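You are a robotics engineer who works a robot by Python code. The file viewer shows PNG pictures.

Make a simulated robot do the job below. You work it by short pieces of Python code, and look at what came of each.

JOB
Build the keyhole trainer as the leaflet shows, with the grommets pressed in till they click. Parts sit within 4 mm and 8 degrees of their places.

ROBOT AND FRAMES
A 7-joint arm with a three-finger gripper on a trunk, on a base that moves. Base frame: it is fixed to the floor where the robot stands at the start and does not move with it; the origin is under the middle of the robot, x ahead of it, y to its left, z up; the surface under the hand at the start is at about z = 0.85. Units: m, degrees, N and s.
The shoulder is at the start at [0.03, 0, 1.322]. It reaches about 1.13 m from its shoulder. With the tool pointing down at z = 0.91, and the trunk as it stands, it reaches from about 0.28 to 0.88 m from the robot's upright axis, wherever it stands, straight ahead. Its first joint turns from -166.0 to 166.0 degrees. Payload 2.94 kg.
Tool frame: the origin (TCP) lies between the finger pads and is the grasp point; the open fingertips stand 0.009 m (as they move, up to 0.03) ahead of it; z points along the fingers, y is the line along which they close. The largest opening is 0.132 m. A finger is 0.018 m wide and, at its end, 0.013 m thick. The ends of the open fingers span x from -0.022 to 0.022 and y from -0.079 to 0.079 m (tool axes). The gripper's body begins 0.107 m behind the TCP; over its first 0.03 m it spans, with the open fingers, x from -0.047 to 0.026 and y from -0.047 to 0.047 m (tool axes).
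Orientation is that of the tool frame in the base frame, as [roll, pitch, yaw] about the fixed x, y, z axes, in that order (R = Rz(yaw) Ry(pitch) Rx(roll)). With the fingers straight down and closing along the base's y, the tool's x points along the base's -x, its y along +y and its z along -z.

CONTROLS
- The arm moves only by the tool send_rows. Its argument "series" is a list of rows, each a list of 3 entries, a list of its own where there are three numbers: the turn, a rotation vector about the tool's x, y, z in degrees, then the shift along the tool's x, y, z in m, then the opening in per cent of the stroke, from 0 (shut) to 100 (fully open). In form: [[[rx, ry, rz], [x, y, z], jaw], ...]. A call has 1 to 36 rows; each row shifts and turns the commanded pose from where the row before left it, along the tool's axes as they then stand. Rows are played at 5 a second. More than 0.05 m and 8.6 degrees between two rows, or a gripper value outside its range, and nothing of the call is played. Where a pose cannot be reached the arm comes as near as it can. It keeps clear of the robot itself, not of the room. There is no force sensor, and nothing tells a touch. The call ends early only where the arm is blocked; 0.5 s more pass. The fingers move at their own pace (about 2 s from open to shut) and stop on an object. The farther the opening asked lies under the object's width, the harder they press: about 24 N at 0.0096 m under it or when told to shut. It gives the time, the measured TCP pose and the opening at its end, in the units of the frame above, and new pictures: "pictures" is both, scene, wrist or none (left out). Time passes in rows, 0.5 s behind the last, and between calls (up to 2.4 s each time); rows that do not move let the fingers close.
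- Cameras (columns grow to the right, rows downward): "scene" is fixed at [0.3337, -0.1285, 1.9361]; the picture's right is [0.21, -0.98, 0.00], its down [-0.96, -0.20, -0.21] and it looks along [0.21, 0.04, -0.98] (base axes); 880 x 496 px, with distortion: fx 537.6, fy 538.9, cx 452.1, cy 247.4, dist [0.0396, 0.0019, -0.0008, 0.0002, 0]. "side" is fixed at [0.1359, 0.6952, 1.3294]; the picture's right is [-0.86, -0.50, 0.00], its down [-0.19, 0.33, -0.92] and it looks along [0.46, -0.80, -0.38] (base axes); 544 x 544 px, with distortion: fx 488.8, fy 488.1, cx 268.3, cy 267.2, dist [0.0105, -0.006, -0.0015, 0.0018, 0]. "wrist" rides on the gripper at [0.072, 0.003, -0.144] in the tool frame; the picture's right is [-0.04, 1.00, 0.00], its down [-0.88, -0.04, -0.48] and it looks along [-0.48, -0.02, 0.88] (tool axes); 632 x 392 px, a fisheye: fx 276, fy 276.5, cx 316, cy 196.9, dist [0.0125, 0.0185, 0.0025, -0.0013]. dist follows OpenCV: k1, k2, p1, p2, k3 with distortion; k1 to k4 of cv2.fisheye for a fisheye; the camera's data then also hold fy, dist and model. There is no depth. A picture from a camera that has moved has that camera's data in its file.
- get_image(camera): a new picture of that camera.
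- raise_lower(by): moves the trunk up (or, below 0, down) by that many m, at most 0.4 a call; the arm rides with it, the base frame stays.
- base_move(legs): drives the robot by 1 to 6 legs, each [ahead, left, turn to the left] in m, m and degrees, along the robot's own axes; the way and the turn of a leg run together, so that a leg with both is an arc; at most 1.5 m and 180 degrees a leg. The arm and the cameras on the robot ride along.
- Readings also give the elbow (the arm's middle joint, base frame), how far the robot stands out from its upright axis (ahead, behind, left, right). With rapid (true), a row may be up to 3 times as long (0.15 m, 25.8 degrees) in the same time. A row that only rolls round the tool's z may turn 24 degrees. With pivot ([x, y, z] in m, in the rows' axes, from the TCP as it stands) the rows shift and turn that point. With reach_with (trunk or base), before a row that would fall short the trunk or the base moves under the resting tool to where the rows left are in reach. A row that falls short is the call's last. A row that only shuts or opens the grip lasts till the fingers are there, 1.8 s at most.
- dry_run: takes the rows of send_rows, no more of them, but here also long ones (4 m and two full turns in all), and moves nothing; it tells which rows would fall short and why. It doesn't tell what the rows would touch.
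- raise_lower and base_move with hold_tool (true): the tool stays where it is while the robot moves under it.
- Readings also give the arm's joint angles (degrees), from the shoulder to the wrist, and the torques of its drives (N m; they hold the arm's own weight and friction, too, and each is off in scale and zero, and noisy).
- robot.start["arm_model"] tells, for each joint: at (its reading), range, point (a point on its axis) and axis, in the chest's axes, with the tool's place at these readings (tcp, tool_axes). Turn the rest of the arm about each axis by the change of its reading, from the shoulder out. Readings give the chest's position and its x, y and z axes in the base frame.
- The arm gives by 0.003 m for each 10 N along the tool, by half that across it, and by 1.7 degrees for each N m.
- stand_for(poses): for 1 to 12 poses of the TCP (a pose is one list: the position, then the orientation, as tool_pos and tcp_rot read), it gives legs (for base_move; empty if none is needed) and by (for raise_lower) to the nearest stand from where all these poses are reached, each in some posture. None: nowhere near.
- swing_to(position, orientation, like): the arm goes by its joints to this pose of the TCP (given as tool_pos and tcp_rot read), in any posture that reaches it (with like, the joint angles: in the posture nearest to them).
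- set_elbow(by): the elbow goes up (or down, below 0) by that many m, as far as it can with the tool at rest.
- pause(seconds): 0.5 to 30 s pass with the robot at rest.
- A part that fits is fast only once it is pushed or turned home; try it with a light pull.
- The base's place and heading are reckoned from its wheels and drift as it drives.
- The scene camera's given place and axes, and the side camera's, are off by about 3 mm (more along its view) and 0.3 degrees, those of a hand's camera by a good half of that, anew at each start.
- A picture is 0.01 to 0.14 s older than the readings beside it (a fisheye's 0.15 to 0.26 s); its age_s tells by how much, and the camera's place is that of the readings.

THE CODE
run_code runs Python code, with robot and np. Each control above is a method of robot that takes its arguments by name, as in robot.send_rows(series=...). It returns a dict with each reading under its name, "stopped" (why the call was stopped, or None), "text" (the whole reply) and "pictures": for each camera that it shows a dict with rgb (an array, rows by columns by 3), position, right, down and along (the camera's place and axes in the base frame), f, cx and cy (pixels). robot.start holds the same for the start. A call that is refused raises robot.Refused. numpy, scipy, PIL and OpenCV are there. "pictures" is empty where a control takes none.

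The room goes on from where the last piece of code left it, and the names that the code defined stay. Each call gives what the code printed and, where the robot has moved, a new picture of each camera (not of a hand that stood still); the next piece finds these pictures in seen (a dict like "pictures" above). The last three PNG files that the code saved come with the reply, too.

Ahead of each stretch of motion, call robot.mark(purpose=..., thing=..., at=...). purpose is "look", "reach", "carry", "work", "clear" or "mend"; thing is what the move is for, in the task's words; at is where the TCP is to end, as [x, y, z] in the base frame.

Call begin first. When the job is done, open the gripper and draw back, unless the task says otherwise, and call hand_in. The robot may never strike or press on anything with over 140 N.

Request:
begin()

```text
The code runs in /workdir/runs/start0.
t: 0.0
tool_pos: [0.3181, -0.4211, 1.0985]
tcp_rot: [-180.0, -0.1, -180.0]
gripper_width: 0.1319
joint angles: [55.7, 11.6, 31.0, 100.9, 0.1, 36.3, -55.7]
joint torques: [-0.83, -22.62, -15.96, -9.92, 0.27, 0.43, 0.3]
elbow: [0.1605, -0.192, 1.6757]
trunk travel left (down, up): [-0.386, 0.154]
robot x, y, heading: [-0.0003, 0.0032, -0.3]
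stands out: [0.383, 0.27, 0.27, 0.509]
chest position: [0.0027, -0.0029, 1.3215]
chest axes: [[1.0, 0.0, -0.0027], [0.0, 1.0, 0.0023], [0.0027, -0.0023, 1.0]]
at 0 s; pictures: scene, wrist, side
```

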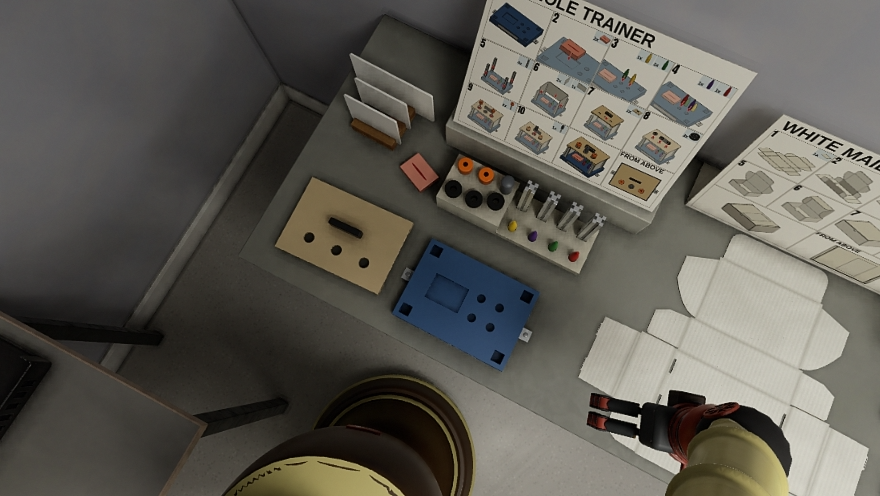

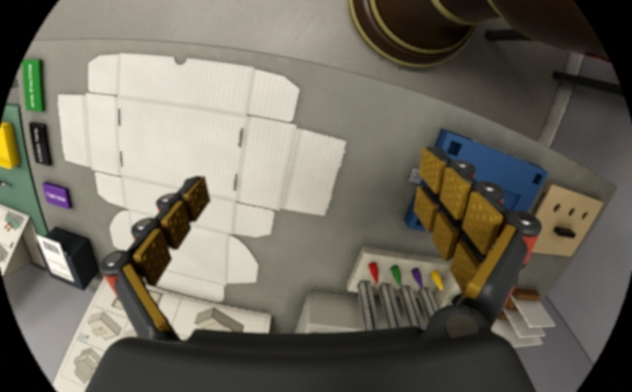

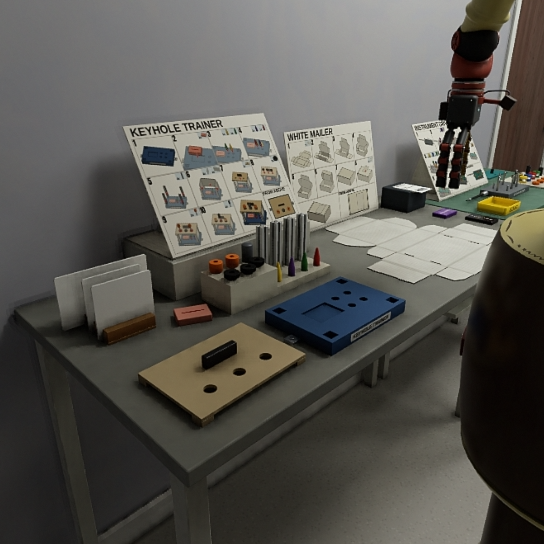

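```python
import cv2, os
from PIL import Image
print(robot.start.keys())
print({k:v for k,v in robot.start.items() if k not in ('pictures','text')})
for k,p in robot.start['pictures'].items():
    print(k,{a:b for a,b in p.items() if a!='rgb'})
def crop(img,box,s,name):
    x0,y0,x1,y1=box
    im=Image.fromarray(img).crop(box).resize((int((x1-x0)*s),int((y1-y0)*s)),Image.LANCZOS)
    im.save(name)
P=robot.start['pictures']
crop(P['scene']['rgb'],(440,0,770,230),4.5,'a.png')
crop(P['side']['rgb'],(110,100,310,270),7,'b.png')
crop(P['scene']['rgb'],(260,40,620,380),4,'c.png')
```

```text
dict_keys(['stopped', 'text', 't', 'tool_pos', 'tcp_rot', 'gripper_width', 'joint angles', 'joint torques', 'elbow', 'trunk travel left (down, up)', 'robot x, y, heading', 'stands out', 'chest position', 'chest axes', 'pictures', 'arm_model'])
{'stopped': None, 't': 0.0, 'tool_pos': [0.3181, -0.4211, 1.0985], 'tcp_rot': [-180.0, -0.1, -180.0], 'gripper_width': 0.1319, 'joint angles': [55.7, 11.6, 31.0, 100.9, 0.1, 36.3, -55.7], 'joint torques': [-0.83, -22.62, -15.96, -9.92, 0.27, 0.43, 0.3], 'elbow': [0.1605, -0.192, 1.6757], 'trunk travel left (down, up)': [-0.386, 0.154], 'robot x, y, heading': [-0.0003, 0.0032, -0.3], 'stands out': [0.383, 0.27, 0.27, 0.509], 'chest position': [0.0027, -0.0029, 1.3215], 'chest axes': [[1.0, 0.0, -0.0027], [0.0, 1.0, 0.0023], [0.0027, -0.0023, 1.0]], 'arm_model': {'at': [55.66, 11.65, 31.02, 100.91, 0.06, 36.31, -55.71], 'range': [[-164.0, 164.0], [-84.0, 118.0], [-26.0, 95.0], [2.0, 147.0], [-164.0, 164.0], [-115.0, 115.0], [-172.0, 172.0]], 'point': [[0.0269, 0.0026, -0.1769], [0.0264, 0.003, 0.0011], [0.0513, -0.0338, 0.2203], [0.1537, -0.1838, 0.3572], [0.217, -0.2764, 0.2759], [0.3116, -0.4145, 0.0506], [0.3119, -0.4148, -0.0194]], 'axis': [[0.0027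, -0.0023, -1.0], [0.8257, 0.5641, 0.001], [0.8257, 0.5641, 0.001], [0.8257, 0.5641, 0.001], [0.3371, -0.4921, -0.8026], [0.8261, 0.5635, 0.0016], [0.0043, -0.0036, -1.0]], 'slides': [False, False, False, False, False, False, False], 'tcp': [0.3128, -0.4155, -0.2174], 'tool_axes': [[-1.0, 0.0, -0.0043], [0.0, 1.0, -0.0036], [0.0043, -0.0036, -1.0]]}}
scene {'position': array([ 0.3337, -0.1285,  1.9361]), 'right': array([ 0.2054, -0.9787,  0.    ]), 'down': array([-0.9568, -0.2008, -0.2103]), 'along': array([ 0.2058,  0.0432, -0.9776]), 'f': 537.6, 'cx': 452.1, 'cy': 247.4, 'fy': 538.9, 'dist': array([ 0.0396,  0.0019, -0.0008,  0.0002,  0.    ]), 'model': 'radial', 'age_s': 0.055}
wrist {'position': array([ 0.246 , -0.4176,  1.2424]), 'right': array([0.043 , 0.9991, 0.002 ]), 'down': array([ 0.8792, -0.0388,  0.4748]), 'along': array([ 0.4745, -0.0187, -0.88  ]), 'f': 276.0, 'cx': 316.0, 'cy': 196.9, 'fy': 276.5, 'dist': array([ 0.0125,  0.0185,  0.0025, -0.0013]), 'model': 'fisheye', 'age_s': 0.194}
side {'position': array([0.1359, 0.6952, 1.3294]), 'right': array([-0.864 , -0.5036,  0.    ]), 'down': array([-0.1938,  0.3324, -0.923 ]), 'along': array([ 0.4648, -0.7974, -0.3848]), 'f': 488.8, 'cx': 268.3, 'cy': 267.2, 'fy': 488.1, 'dist': array([ 0.0105, -0.006 , -0.0015,  0.0018,  0.    ]), 'model': 'radial', 'age_s': 0.082}
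at 0 s; pictures: a.png, b.png, c.png
```

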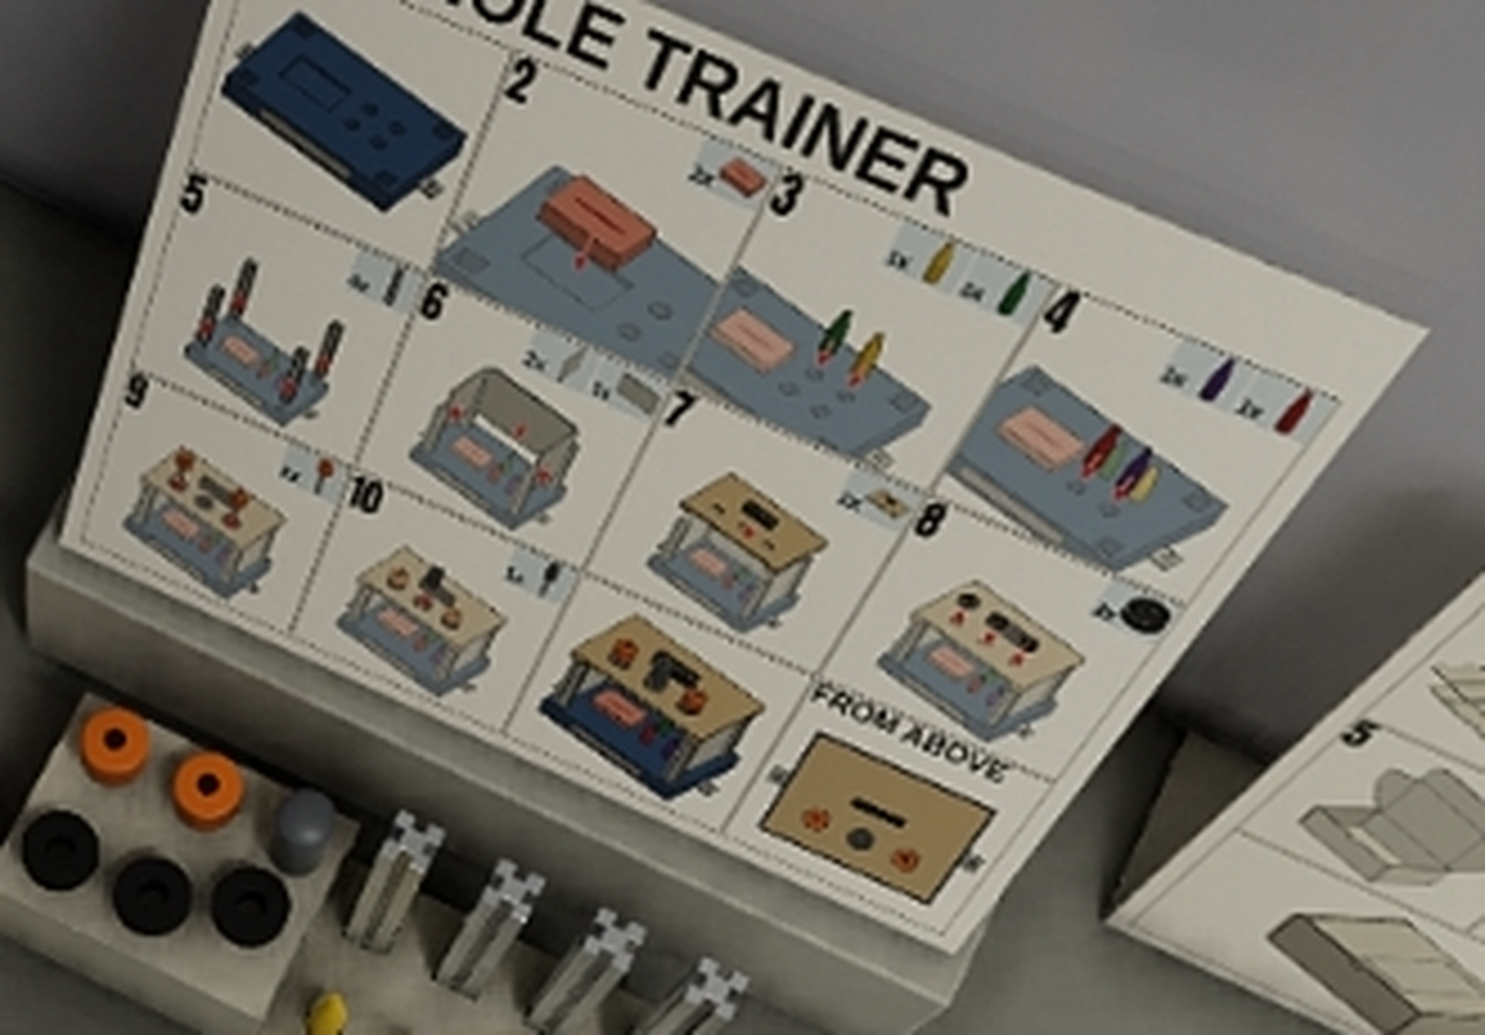

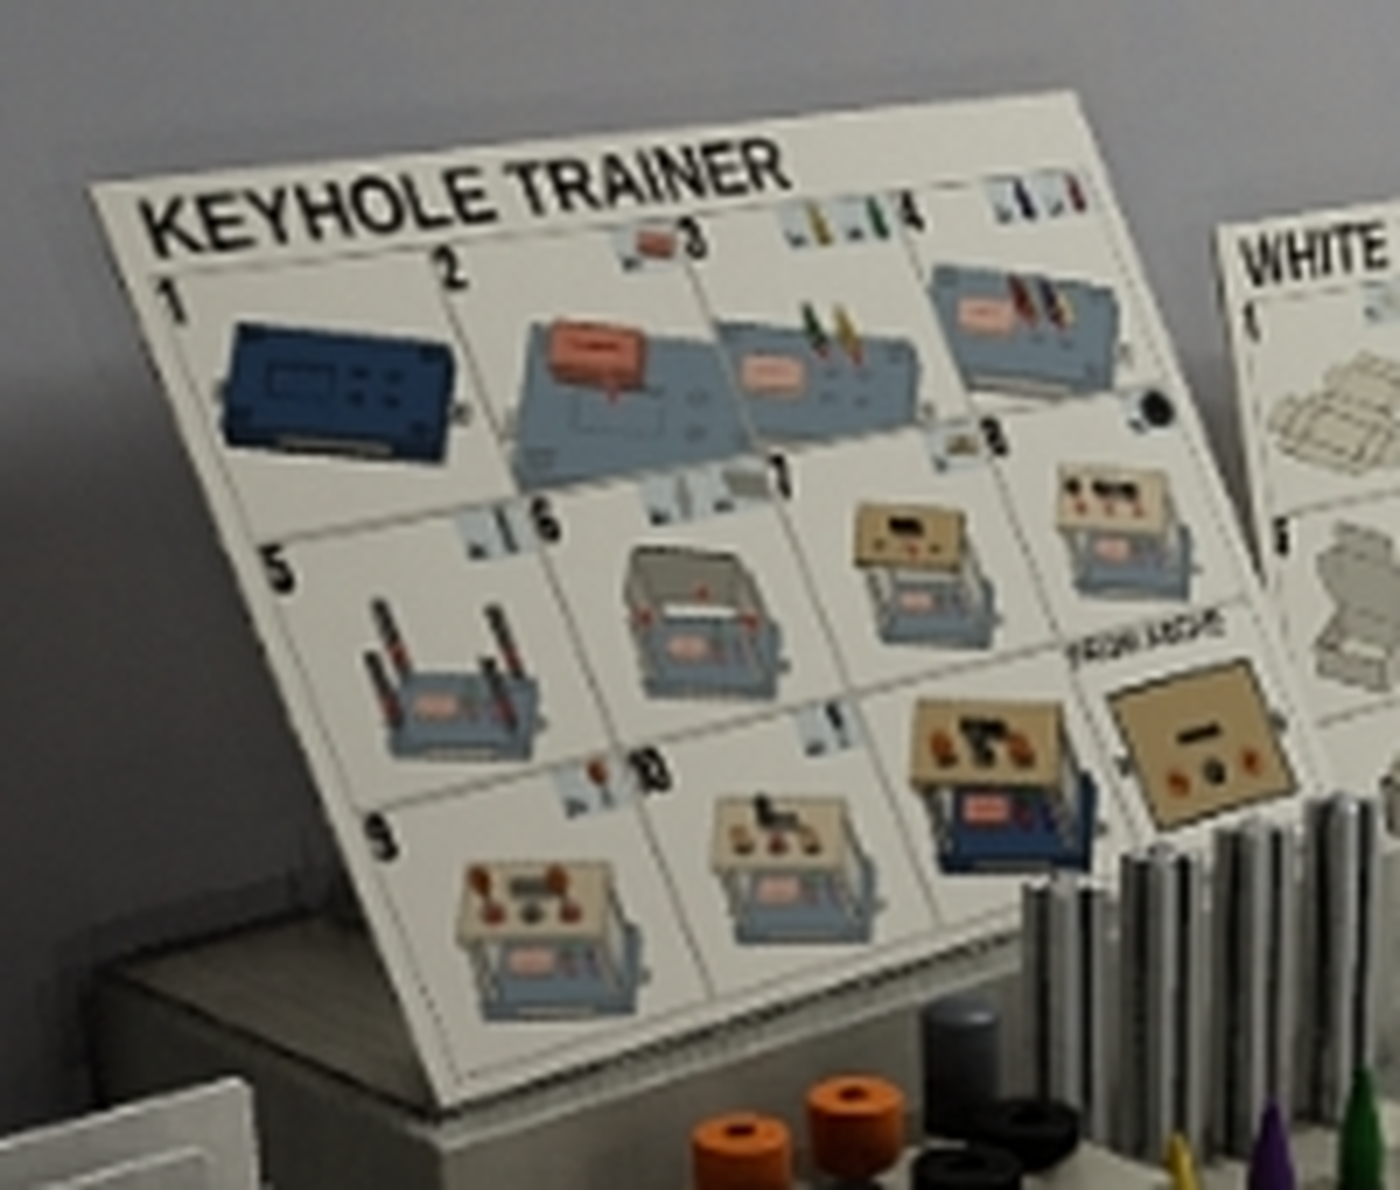

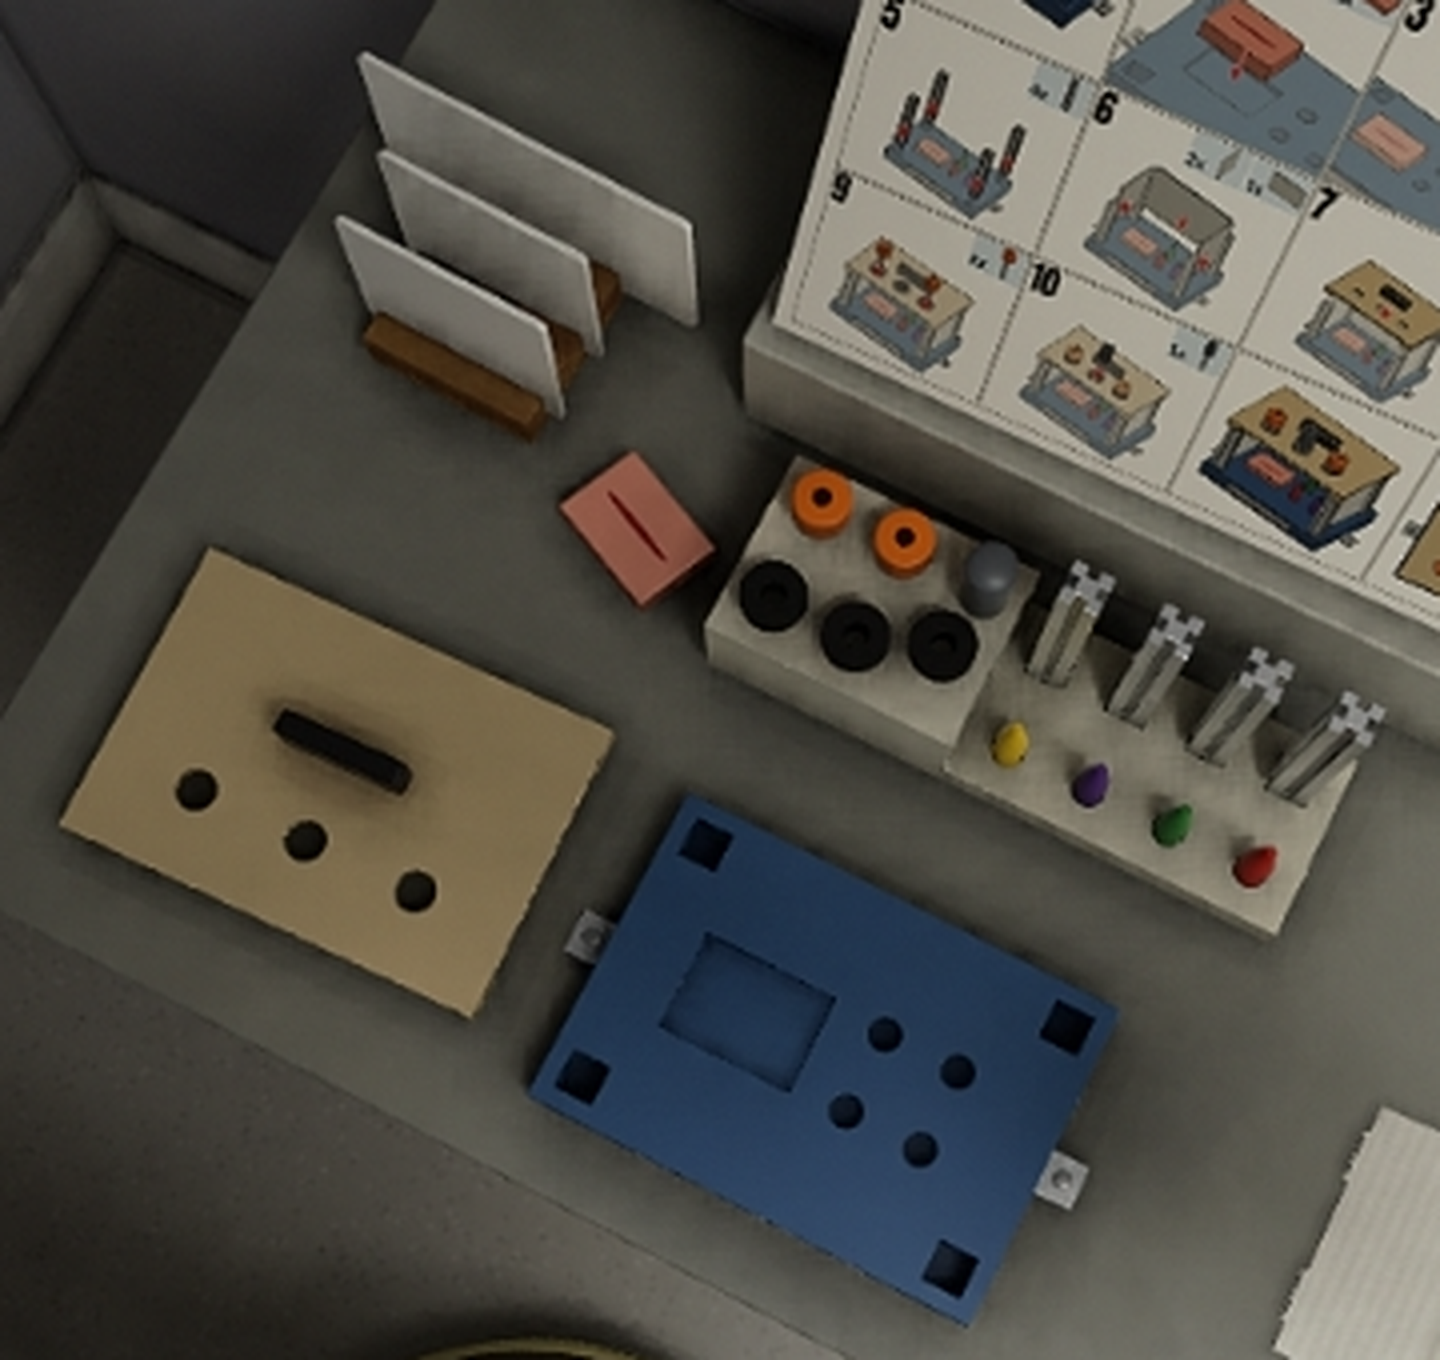

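```python
def avg(cam,n=8):
    ims=[]
    for i in range(n):
        r=robot.get_image(camera=cam)
        p=r['pictures'][cam]
        ims.append(p['rgb'].astype(np.float32))
    q=dict(p); q['f32']=np.mean(ims,0); q['rgb']=np.clip(q['f32']+0.5,0,255).astype(np.uint8)
    print(cam,'noise',np.std(ims,0).mean())
    return q
S0=avg('scene'); D0=avg('side'); W0=avg('wrist')
print(robot.get_image(camera='scene')['text'])
src=np.float32([[440+60/4.5,545/4.5],[440+955/4.5,950/4.5],[440+1430/4.5,330/4.5],[440+225/4.5,-125/4.5]])
dst=np.float32([[0,1200],[1600,1200],[1600,0],[0,0]])
H=cv2.getPerspectiveTransform(src,dst)
w=cv2.warpPerspective(S0['rgb'],H,(1600,1200),flags=cv2.INTER_CUBIC)
Image.fromarray(w).save('a.png')
crop(D0['rgb'],(40,200,420,440),4,'b.png')
```

```text
scene noise 0.6890259
side noise 0.6896094
wrist noise 5.516685
taken
at 0 s; pictures: a.png, b.png
```

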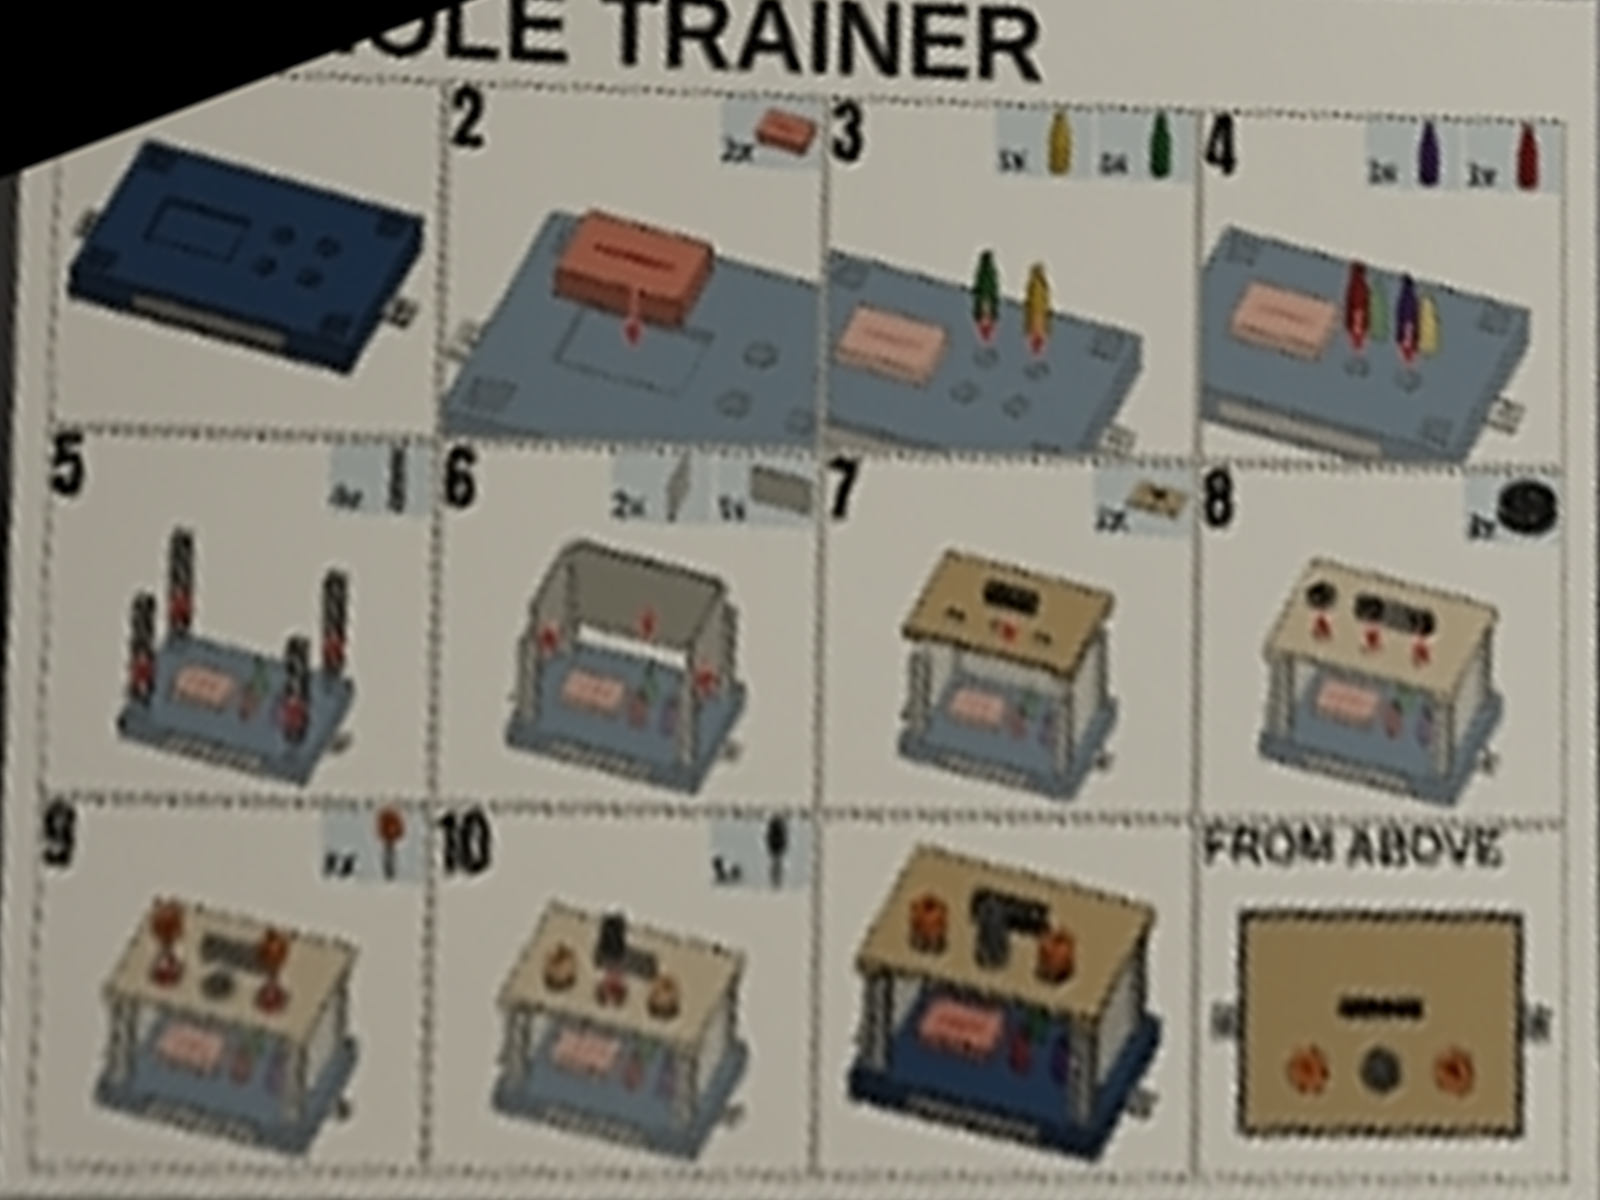

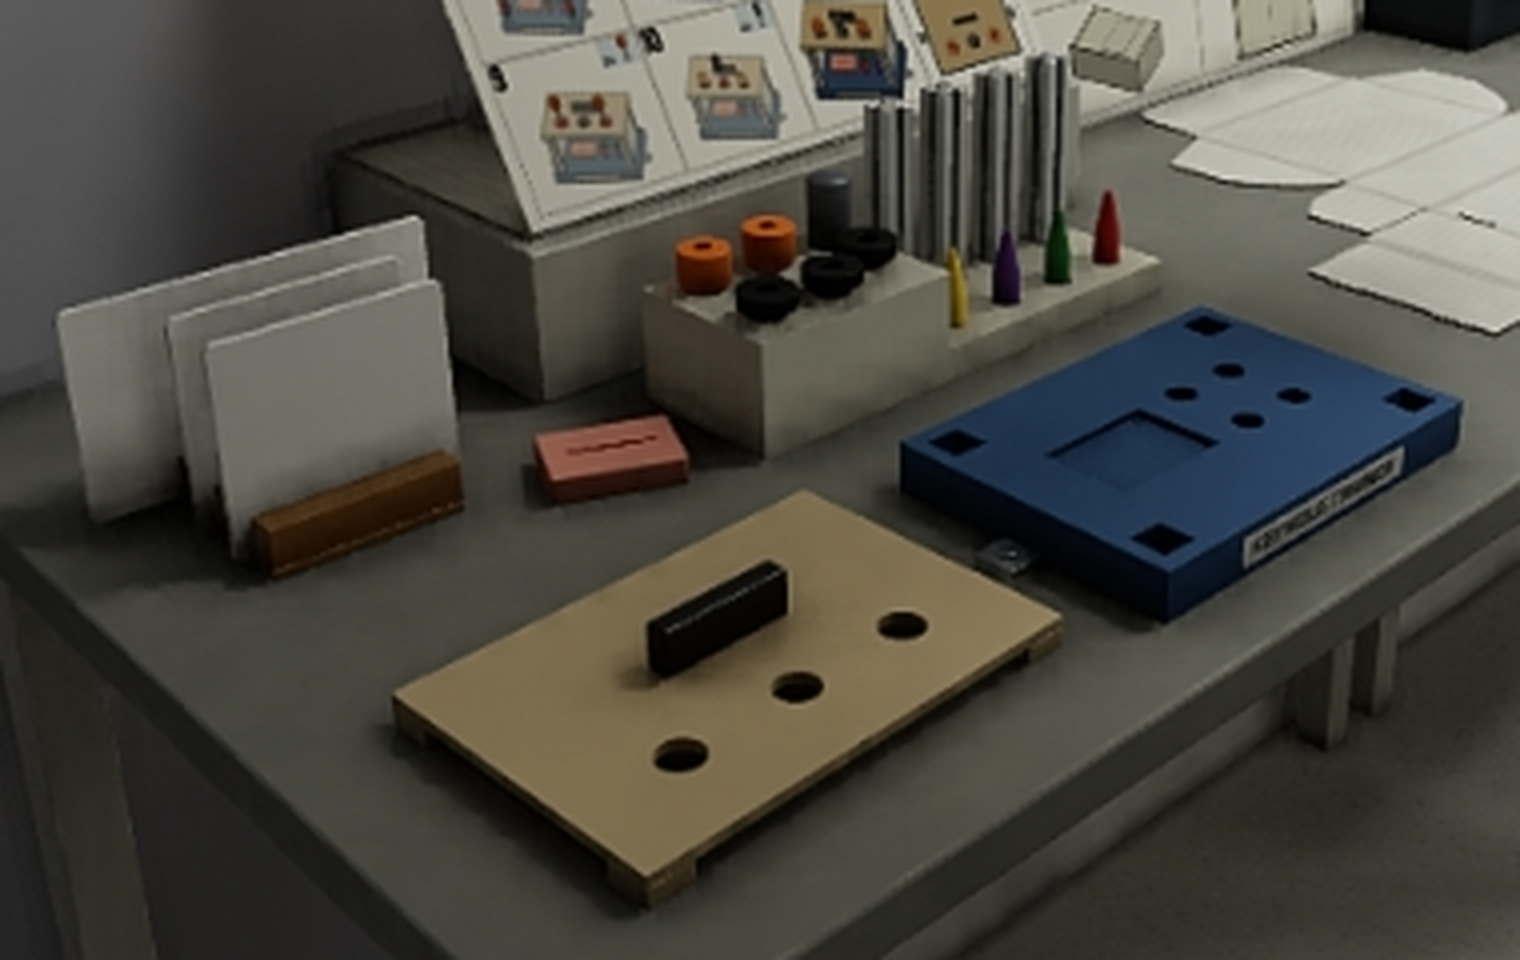

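```python
from scipy.spatial.transform import Rotation as Rot
from scipy.optimize import least_squares
np.set_printoptions(precision=4,suppress=True,linewidth=160)
def camR(c):
    R=np.array([c['right'],c['down'],c['along']],float)
    u,s,vt=np.linalg.svd(R); return u@vt
def proj(c,Pts):
    Pts=np.atleast_2d(np.array(Pts,float))
    X=(Pts-np.array(c['position']))@camR(c).T
    d=c['dist']
    if c['model']=='fisheye':
        r=np.hypot(X[:,0],X[:,1])+1e-12; th=np.arctan2(r,X[:,2])
        td=th*(1+d[0]*th**2+d[1]*th**4+d[2]*th**6+d[3]*th**8)
        x=X[:,0]/r*td; y=X[:,1]/r*td
    else:
        a=X[:,0]/X[:,2]; b=X[:,1]/X[:,2]; r2=a*a+b*b
        k=1+d[0]*r2+d[1]*r2**2+d[4]*r2**3
        x=a*k+2*d[2]*a*b+d[3]*(r2+2*a*a); y=b*k+d[2]*(r2+2*b*b)+2*d[3]*a*b
    return np.c_[c['f']*x+c['cx'],c['fy']*y+c['cy']]
def ray(c,uv):
    uv=np.atleast_2d(np.array(uv,float))
    x=(uv[:,0]-c['cx'])/c['f']; y=(uv[:,1]-c['cy'])/c['fy']; d=c['dist']
    if c['model']=='fisheye':
        td=np.hypot(x,y)+1e-12; th=td.copy()
        for i in range(30): th=td/(1+d[0]*th**2+d[1]*th**4+d[2]*th**6+d[3]*th**8)
        v=np.c_[x/td*np.sin(th),y/td*np.sin(th),np.cos(th)]
    else:
        a=x.copy();b=y.copy()
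        for i in range(20):
            r2=a*a+b*b;k=1+d[0]*r2+d[1]*r2**2+d[4]*r2**3
            a,b=(x-2*d[2]*a*b-d[3]*(r2+2*a*a))/k,(y-d[2]*(r2+2*b*b)-2*d[3]*a*b)/k
        v=np.c_[a,b,np.ones_like(a)]; v/=np.linalg.norm(v,axis=1)[:,None]
    return v@camR(c)
def onz(c,uv,z):
    v=ray(c,uv);p=np.array(c['position'])
    return p+v*((z-p[2])/v[:,2])[:,None]
def tri(*obs):
    A=np.zeros((3,3));b=np.zeros(3)
    for c,uv in obs:
        v=ray(c,uv)[0];M=np.eye(3)-np.outer(v,v);A+=M;b+=M@np.array(c['position'])
    X=np.linalg.solve(A,b)
    return X,[np.round(proj(c,X)[0]-uv,2) for c,uv in obs]
def zoom(c,box,s,name,gamma=0.7,pts=None,lines=None,step=10):
    # ticks are at pixel centres
    x0,y0,x1,y1=box
    im=c['f32'] if 'f32' in c else c['rgb'].astype(np.float32)
    M=np.float32([[s,0,-x0*s],[0,s,-y0*s]])
    o=cv2.warpAffine(im,M,(int((x1-x0)*s),int((y1-y0)*s)),flags=cv2.INTER_CUBIC)
    o=(255*(np.clip(o,0,255)/255)**gamma).astype(np.uint8).copy()
    for x in range(int(np.ceil(x0/step))*step,x1,step):
        cv2.line(o,(int((x-x0)*s),0),(int((x-x0)*s),8),(255,255,0),1);cv2.putText(o,str(x),(int((x-x0)*s)-10,20),0,0.4,(255,255,0),1)
    for y in range(int(np.ceil(y0/step))*step,y1,step):
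        cv2.line(o,(0,int((y-y0)*s)),(8,int((y-y0)*s)),(255,255,0),1);cv2.putText(o,str(y),(10,int((y-y0)*s)+4),0,0.4,(255,255,0),1)
    if pts is not None:
        for u,v in pts: cv2.drawMarker(o,(int(round((u-x0)*s)),int(round((v-y0)*s))),(0,255,0),cv2.MARKER_CROSS,9,1)
    if lines is not None:
        for L in lines:
            q=np.round((np.array(L)-[x0,y0])*s*16).astype(np.int32)
            cv2.polylines(o,[q],False,(0,255,0),1,cv2.LINE_AA,4)
    if name: Image.fromarray(o).save(name)
    return o
zoom(S0,(380,225,550,380),8,'a.png')
zoom(D0,(255,265,415,365),8,'b.png')
```

```text
at 0 s; pictures: a.png, b.png
```

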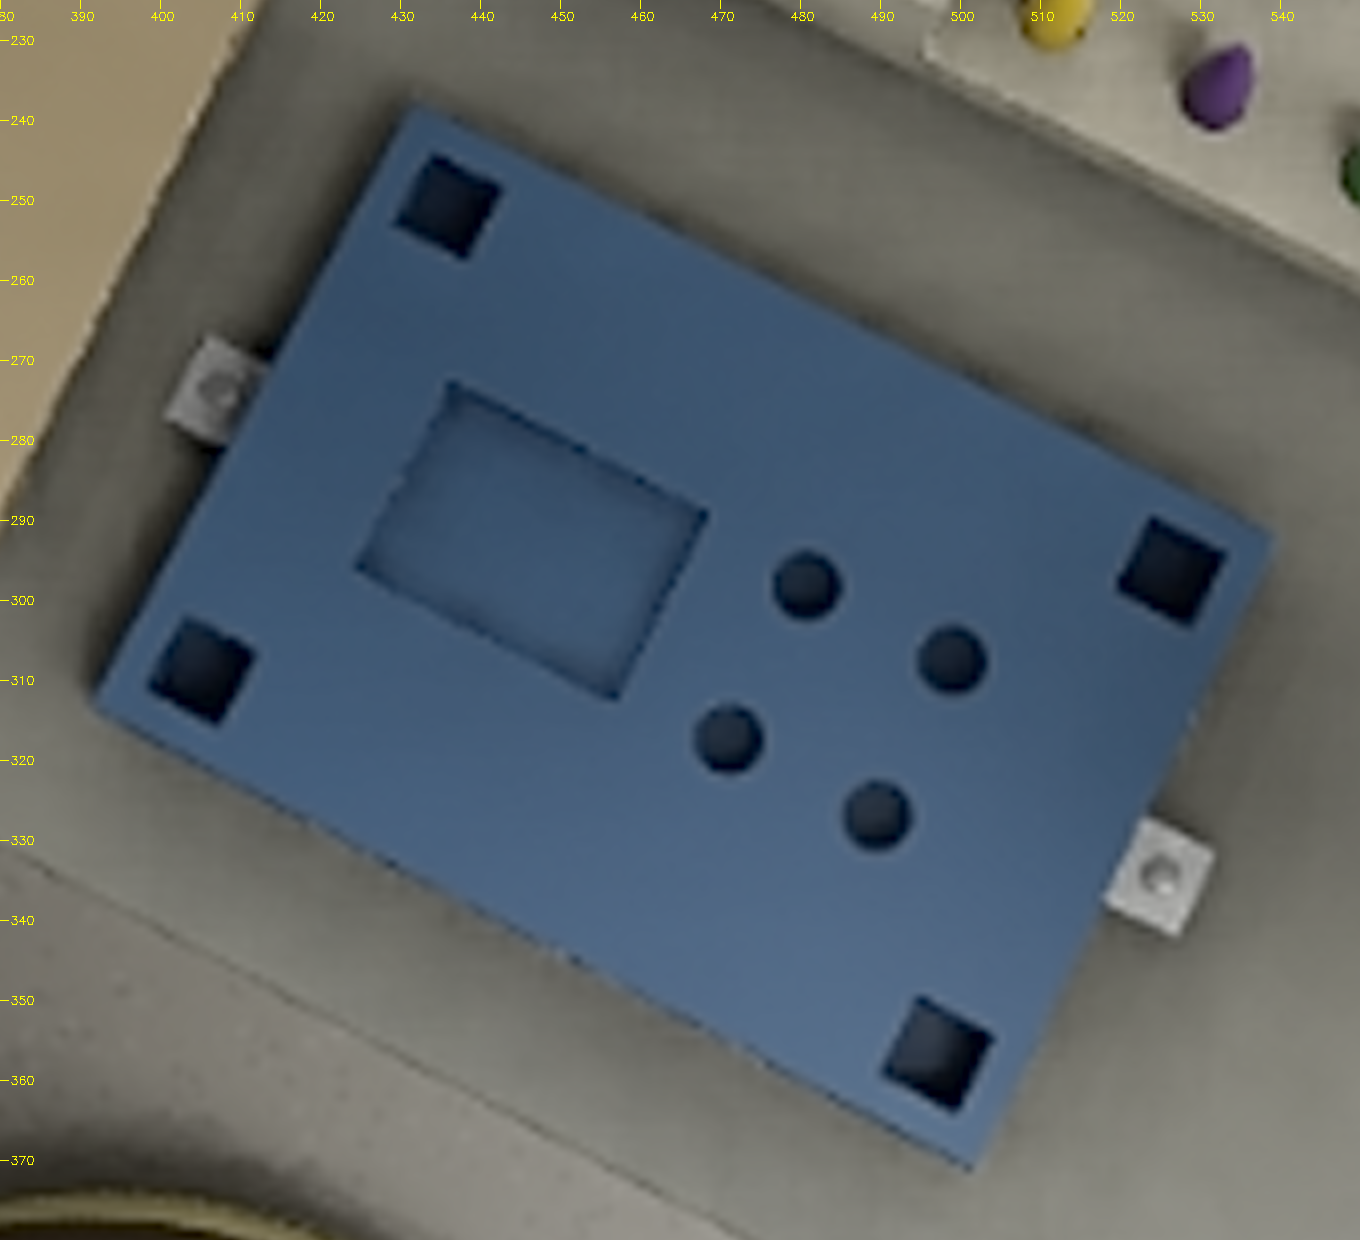

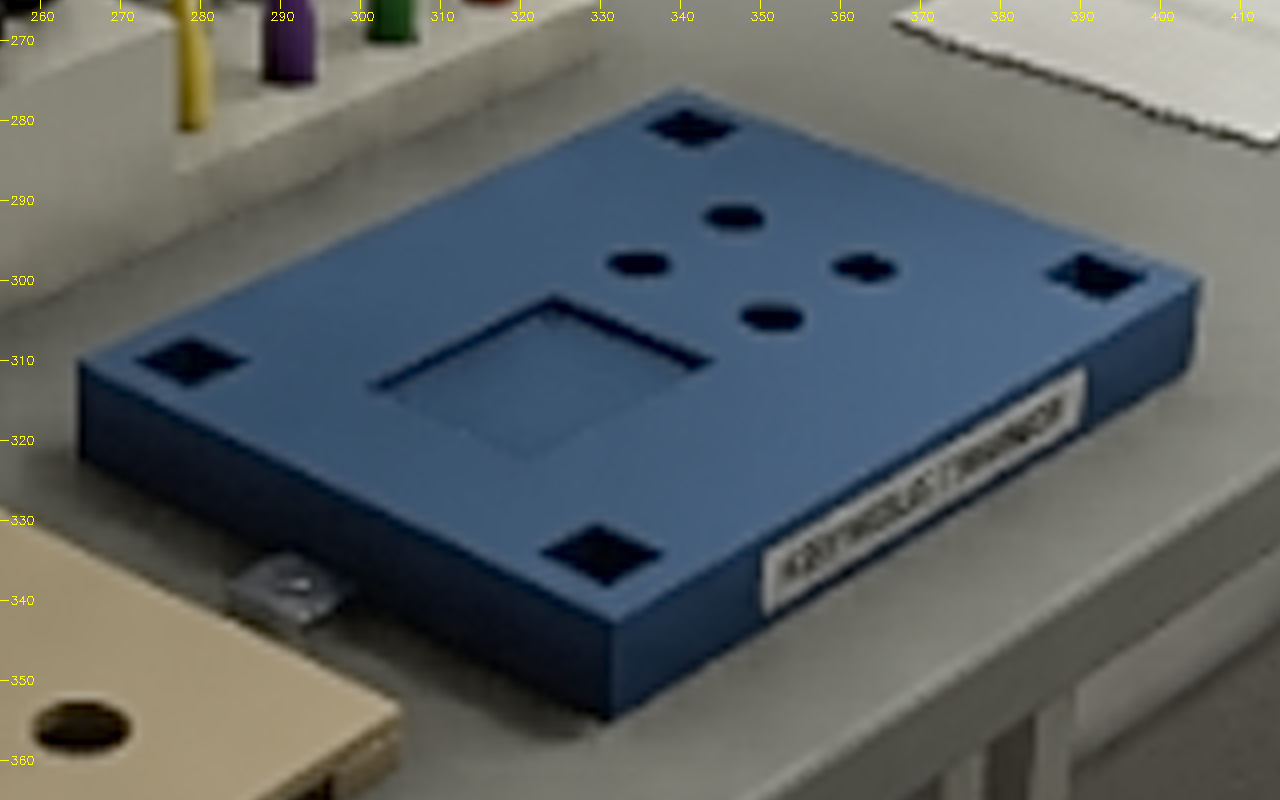

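```python
def sp(x,y): return np.array([380+x/8,225+y/8])
def dp(x,y): return np.array([255+x/8,265+y/8])
F={}
F['sBL']=(sp(449,206),dp(191,361))
F['sBR']=(sp(1171,571),dp(692,128))
F['sFL']=(sp(202,670),dp(602,554))
F['sFR']=(sp(938,1053),dp(1096,275))
F['hBL']=(sp(807,585),dp(639,264))
F['hBR']=(sp(953,659),dp(734,217))
F['hFL']=(sp(729,739),dp(772,317))
F['hFR']=(sp(878,816),dp(865,268))
F['cBL']=(sp(415,98),dp(78,361))
F['cBR']=(sp(1275,537),dp(680,87))
F['cFL']=(sp(92,703),dp(612,622))
F['cFR']=(sp(973,1168),dp(1203,280))
F['rBL']=(sp(449,379),dp(365,387))
F['rBR']=(sp(710,513),dp(555,293))
F['rFR']=(sp(616,703),dp(715,361))
F['rFL']=(sp(354,567),dp(525,461))
for k,(a,b) in F.items(): print(k,*tri((S0,a),(D0,b)))
zoom(S0,(425,140,615,285),8,'a.png')
zoom(D0,(165,205,345,335),8,'b.png')
```

```text
sBL [ 0.5444 -0.0512  0.883 ] [array([-0.21, -1.16]), array([1.17, 0.29])]
sBR [ 0.492  -0.2441  0.8825] [array([-0.18, -1.41]), array([1.24, 0.23])]
sFL [ 0.4196 -0.0165  0.8832] [array([-0.16, -1.53]), array([1.67, 0.33])]
sFR [ 0.3671 -0.2098  0.883 ] [array([-0.1 , -1.67]), array([1.57, 0.2 ])]
hBL [ 0.4705 -0.1572  0.8827] [array([-0.19, -1.57]), array([1.49, 0.28])]
hBR [ 0.46   -0.1957  0.8828] [array([-0.17, -1.53]), array([1.42, 0.25])]
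hFL [ 0.4299 -0.1459  0.8828] [array([-0.16, -1.61]), array([1.56, 0.27])]
hFR [ 0.4194 -0.1849  0.8824] [array([-0.16, -1.77]), array([1.67, 0.26])]
cBL [ 0.569  -0.0372  0.883 ] [array([-0.16, -0.81]), array([0.82, 0.22])]
cBR [ 0.5054 -0.2675  0.8831] [array([-0.18, -1.39]), array([1.2 , 0.22])]
cFL [0.4065 0.008  0.8826] [array([-0.15, -1.58]), array([1.77, 0.35])]
cFR [ 0.3429 -0.223   0.8819] [array([-0.09, -1.87]), array([1.76, 0.2 ])]
rBL [ 0.5016 -0.0605  0.8831] [array([-0.18, -1.14]), array([1.16, 0.27])]
rBR [ 0.4826 -0.1304  0.8829] [array([-0.18, -1.34]), array([1.3 , 0.26])]
rFR [ 0.433  -0.1171  0.8825] [array([-0.18, -1.76]), array([1.75, 0.32])]
rFL [ 0.4521 -0.0473  0.8828] [array([-0.2 , -1.66]), array([1.73, 0.36])]
at 0 s; pictures: a.png, b.png
```

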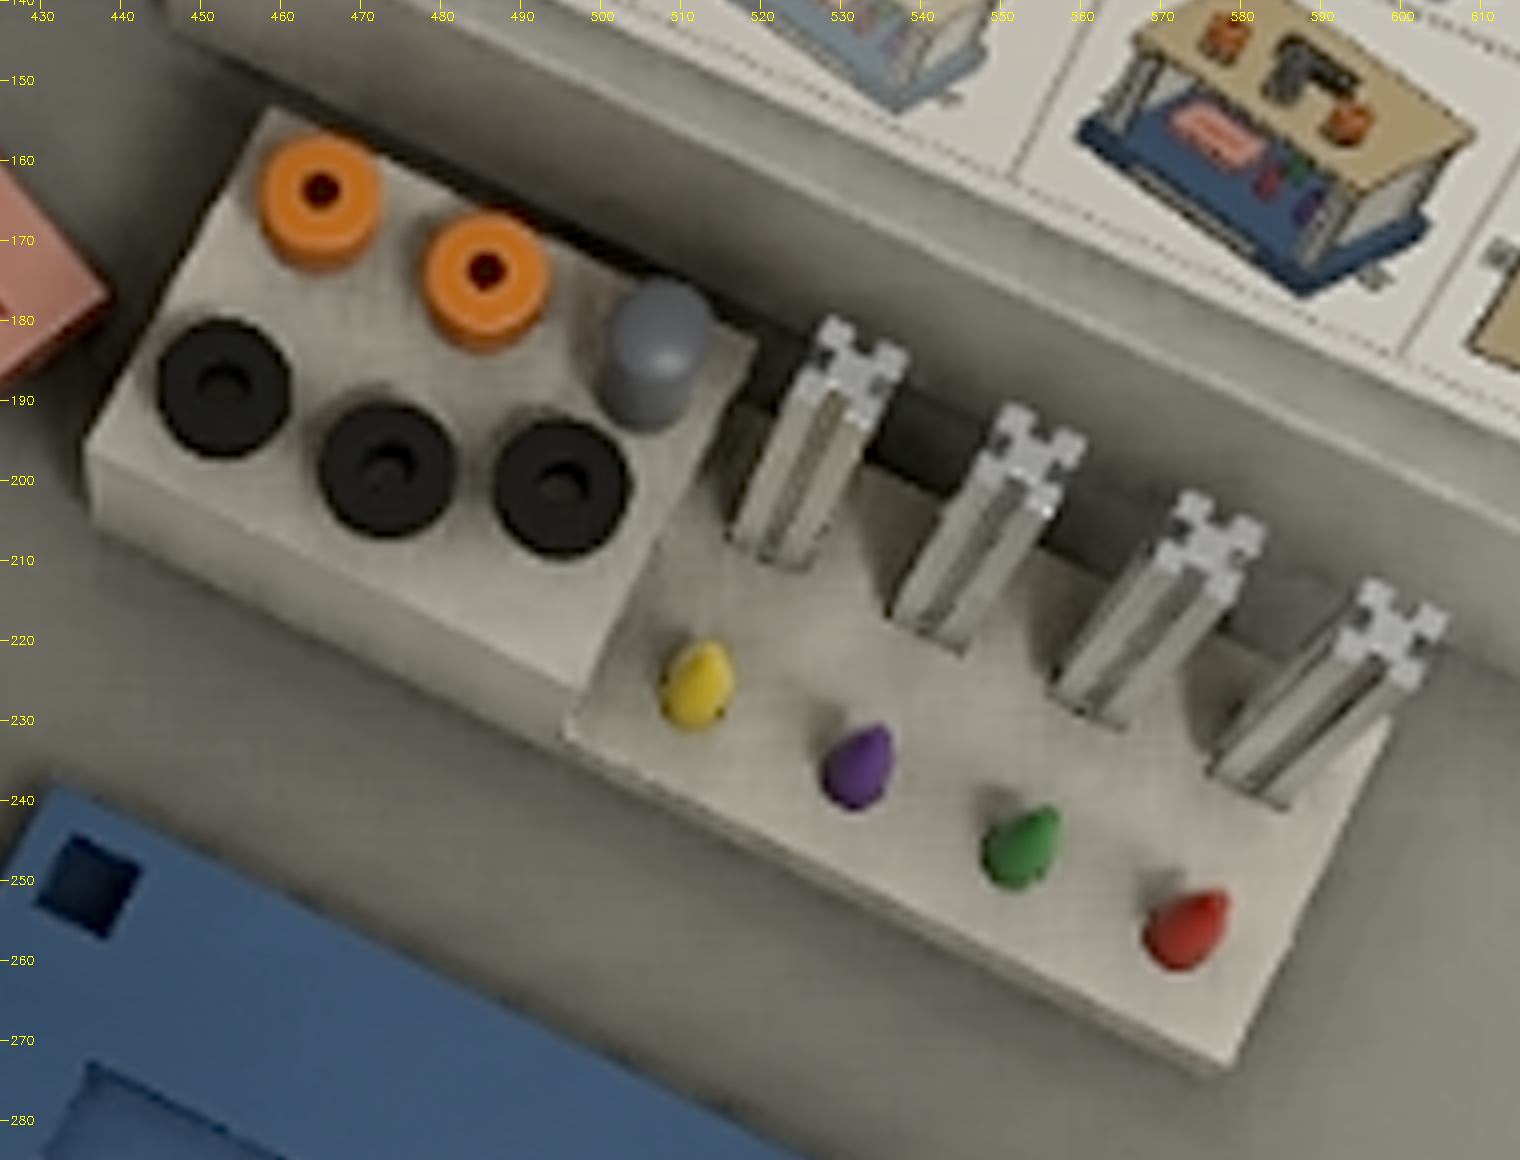

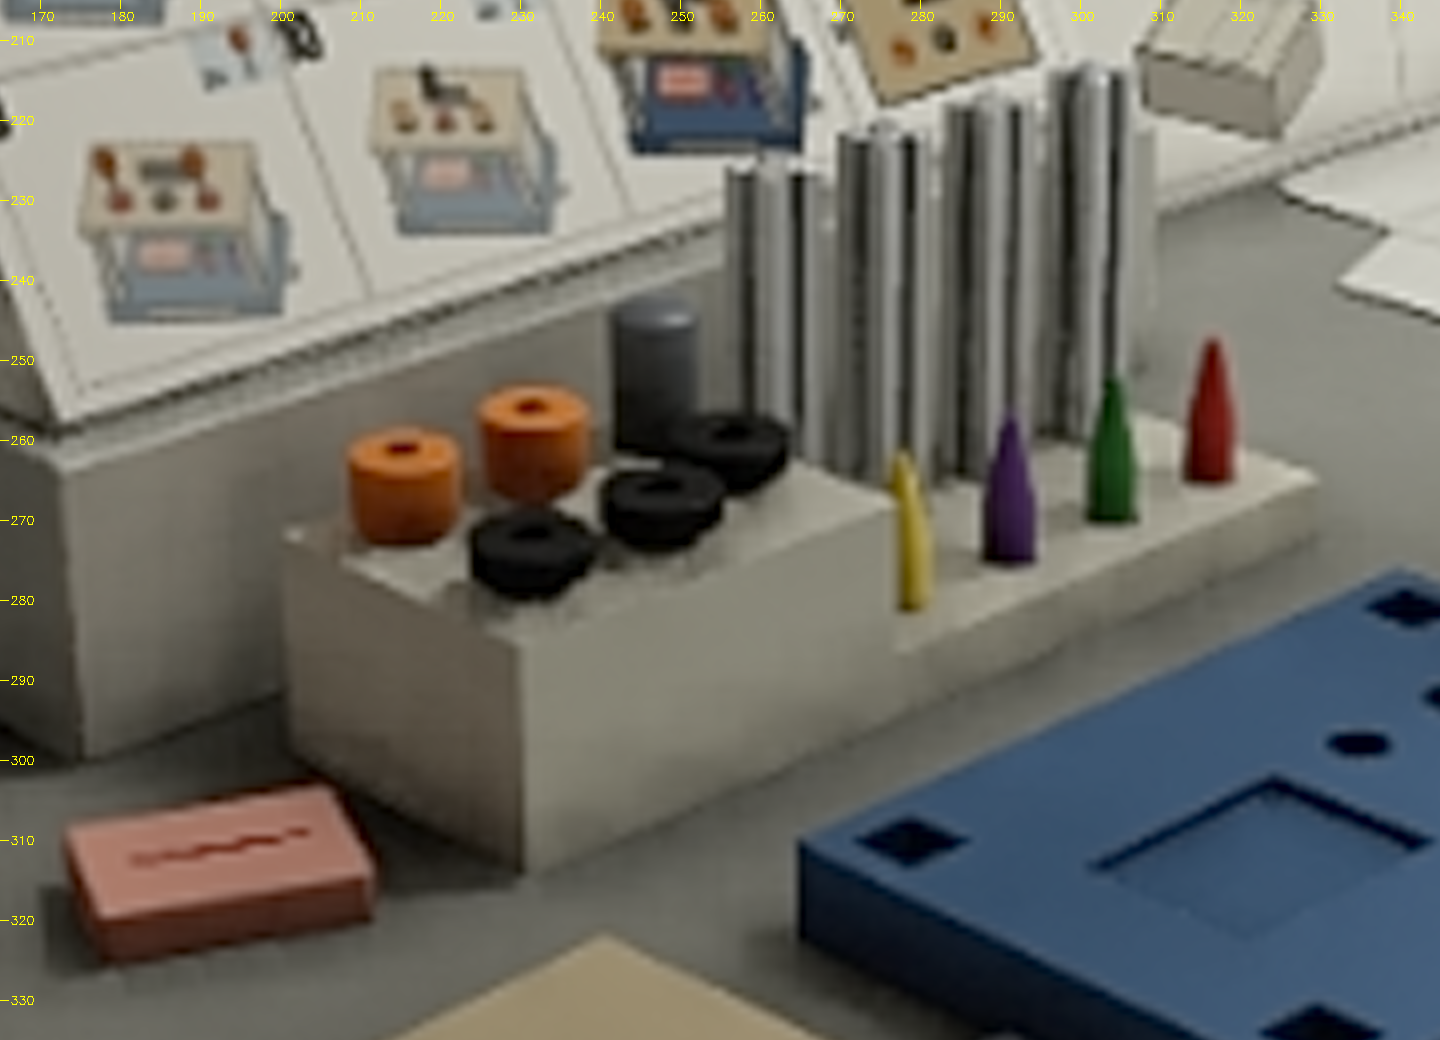

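```python
zoom(S0,(265,45,455,305),5.5,'a.png')
zoom(D0,(45,245,315,435),5.5,'b.png')
zoom(W0,(300,100,632,392),4.5,'c.png')
```

```text
at 0 s; pictures: a.png, b.png, c.png
```

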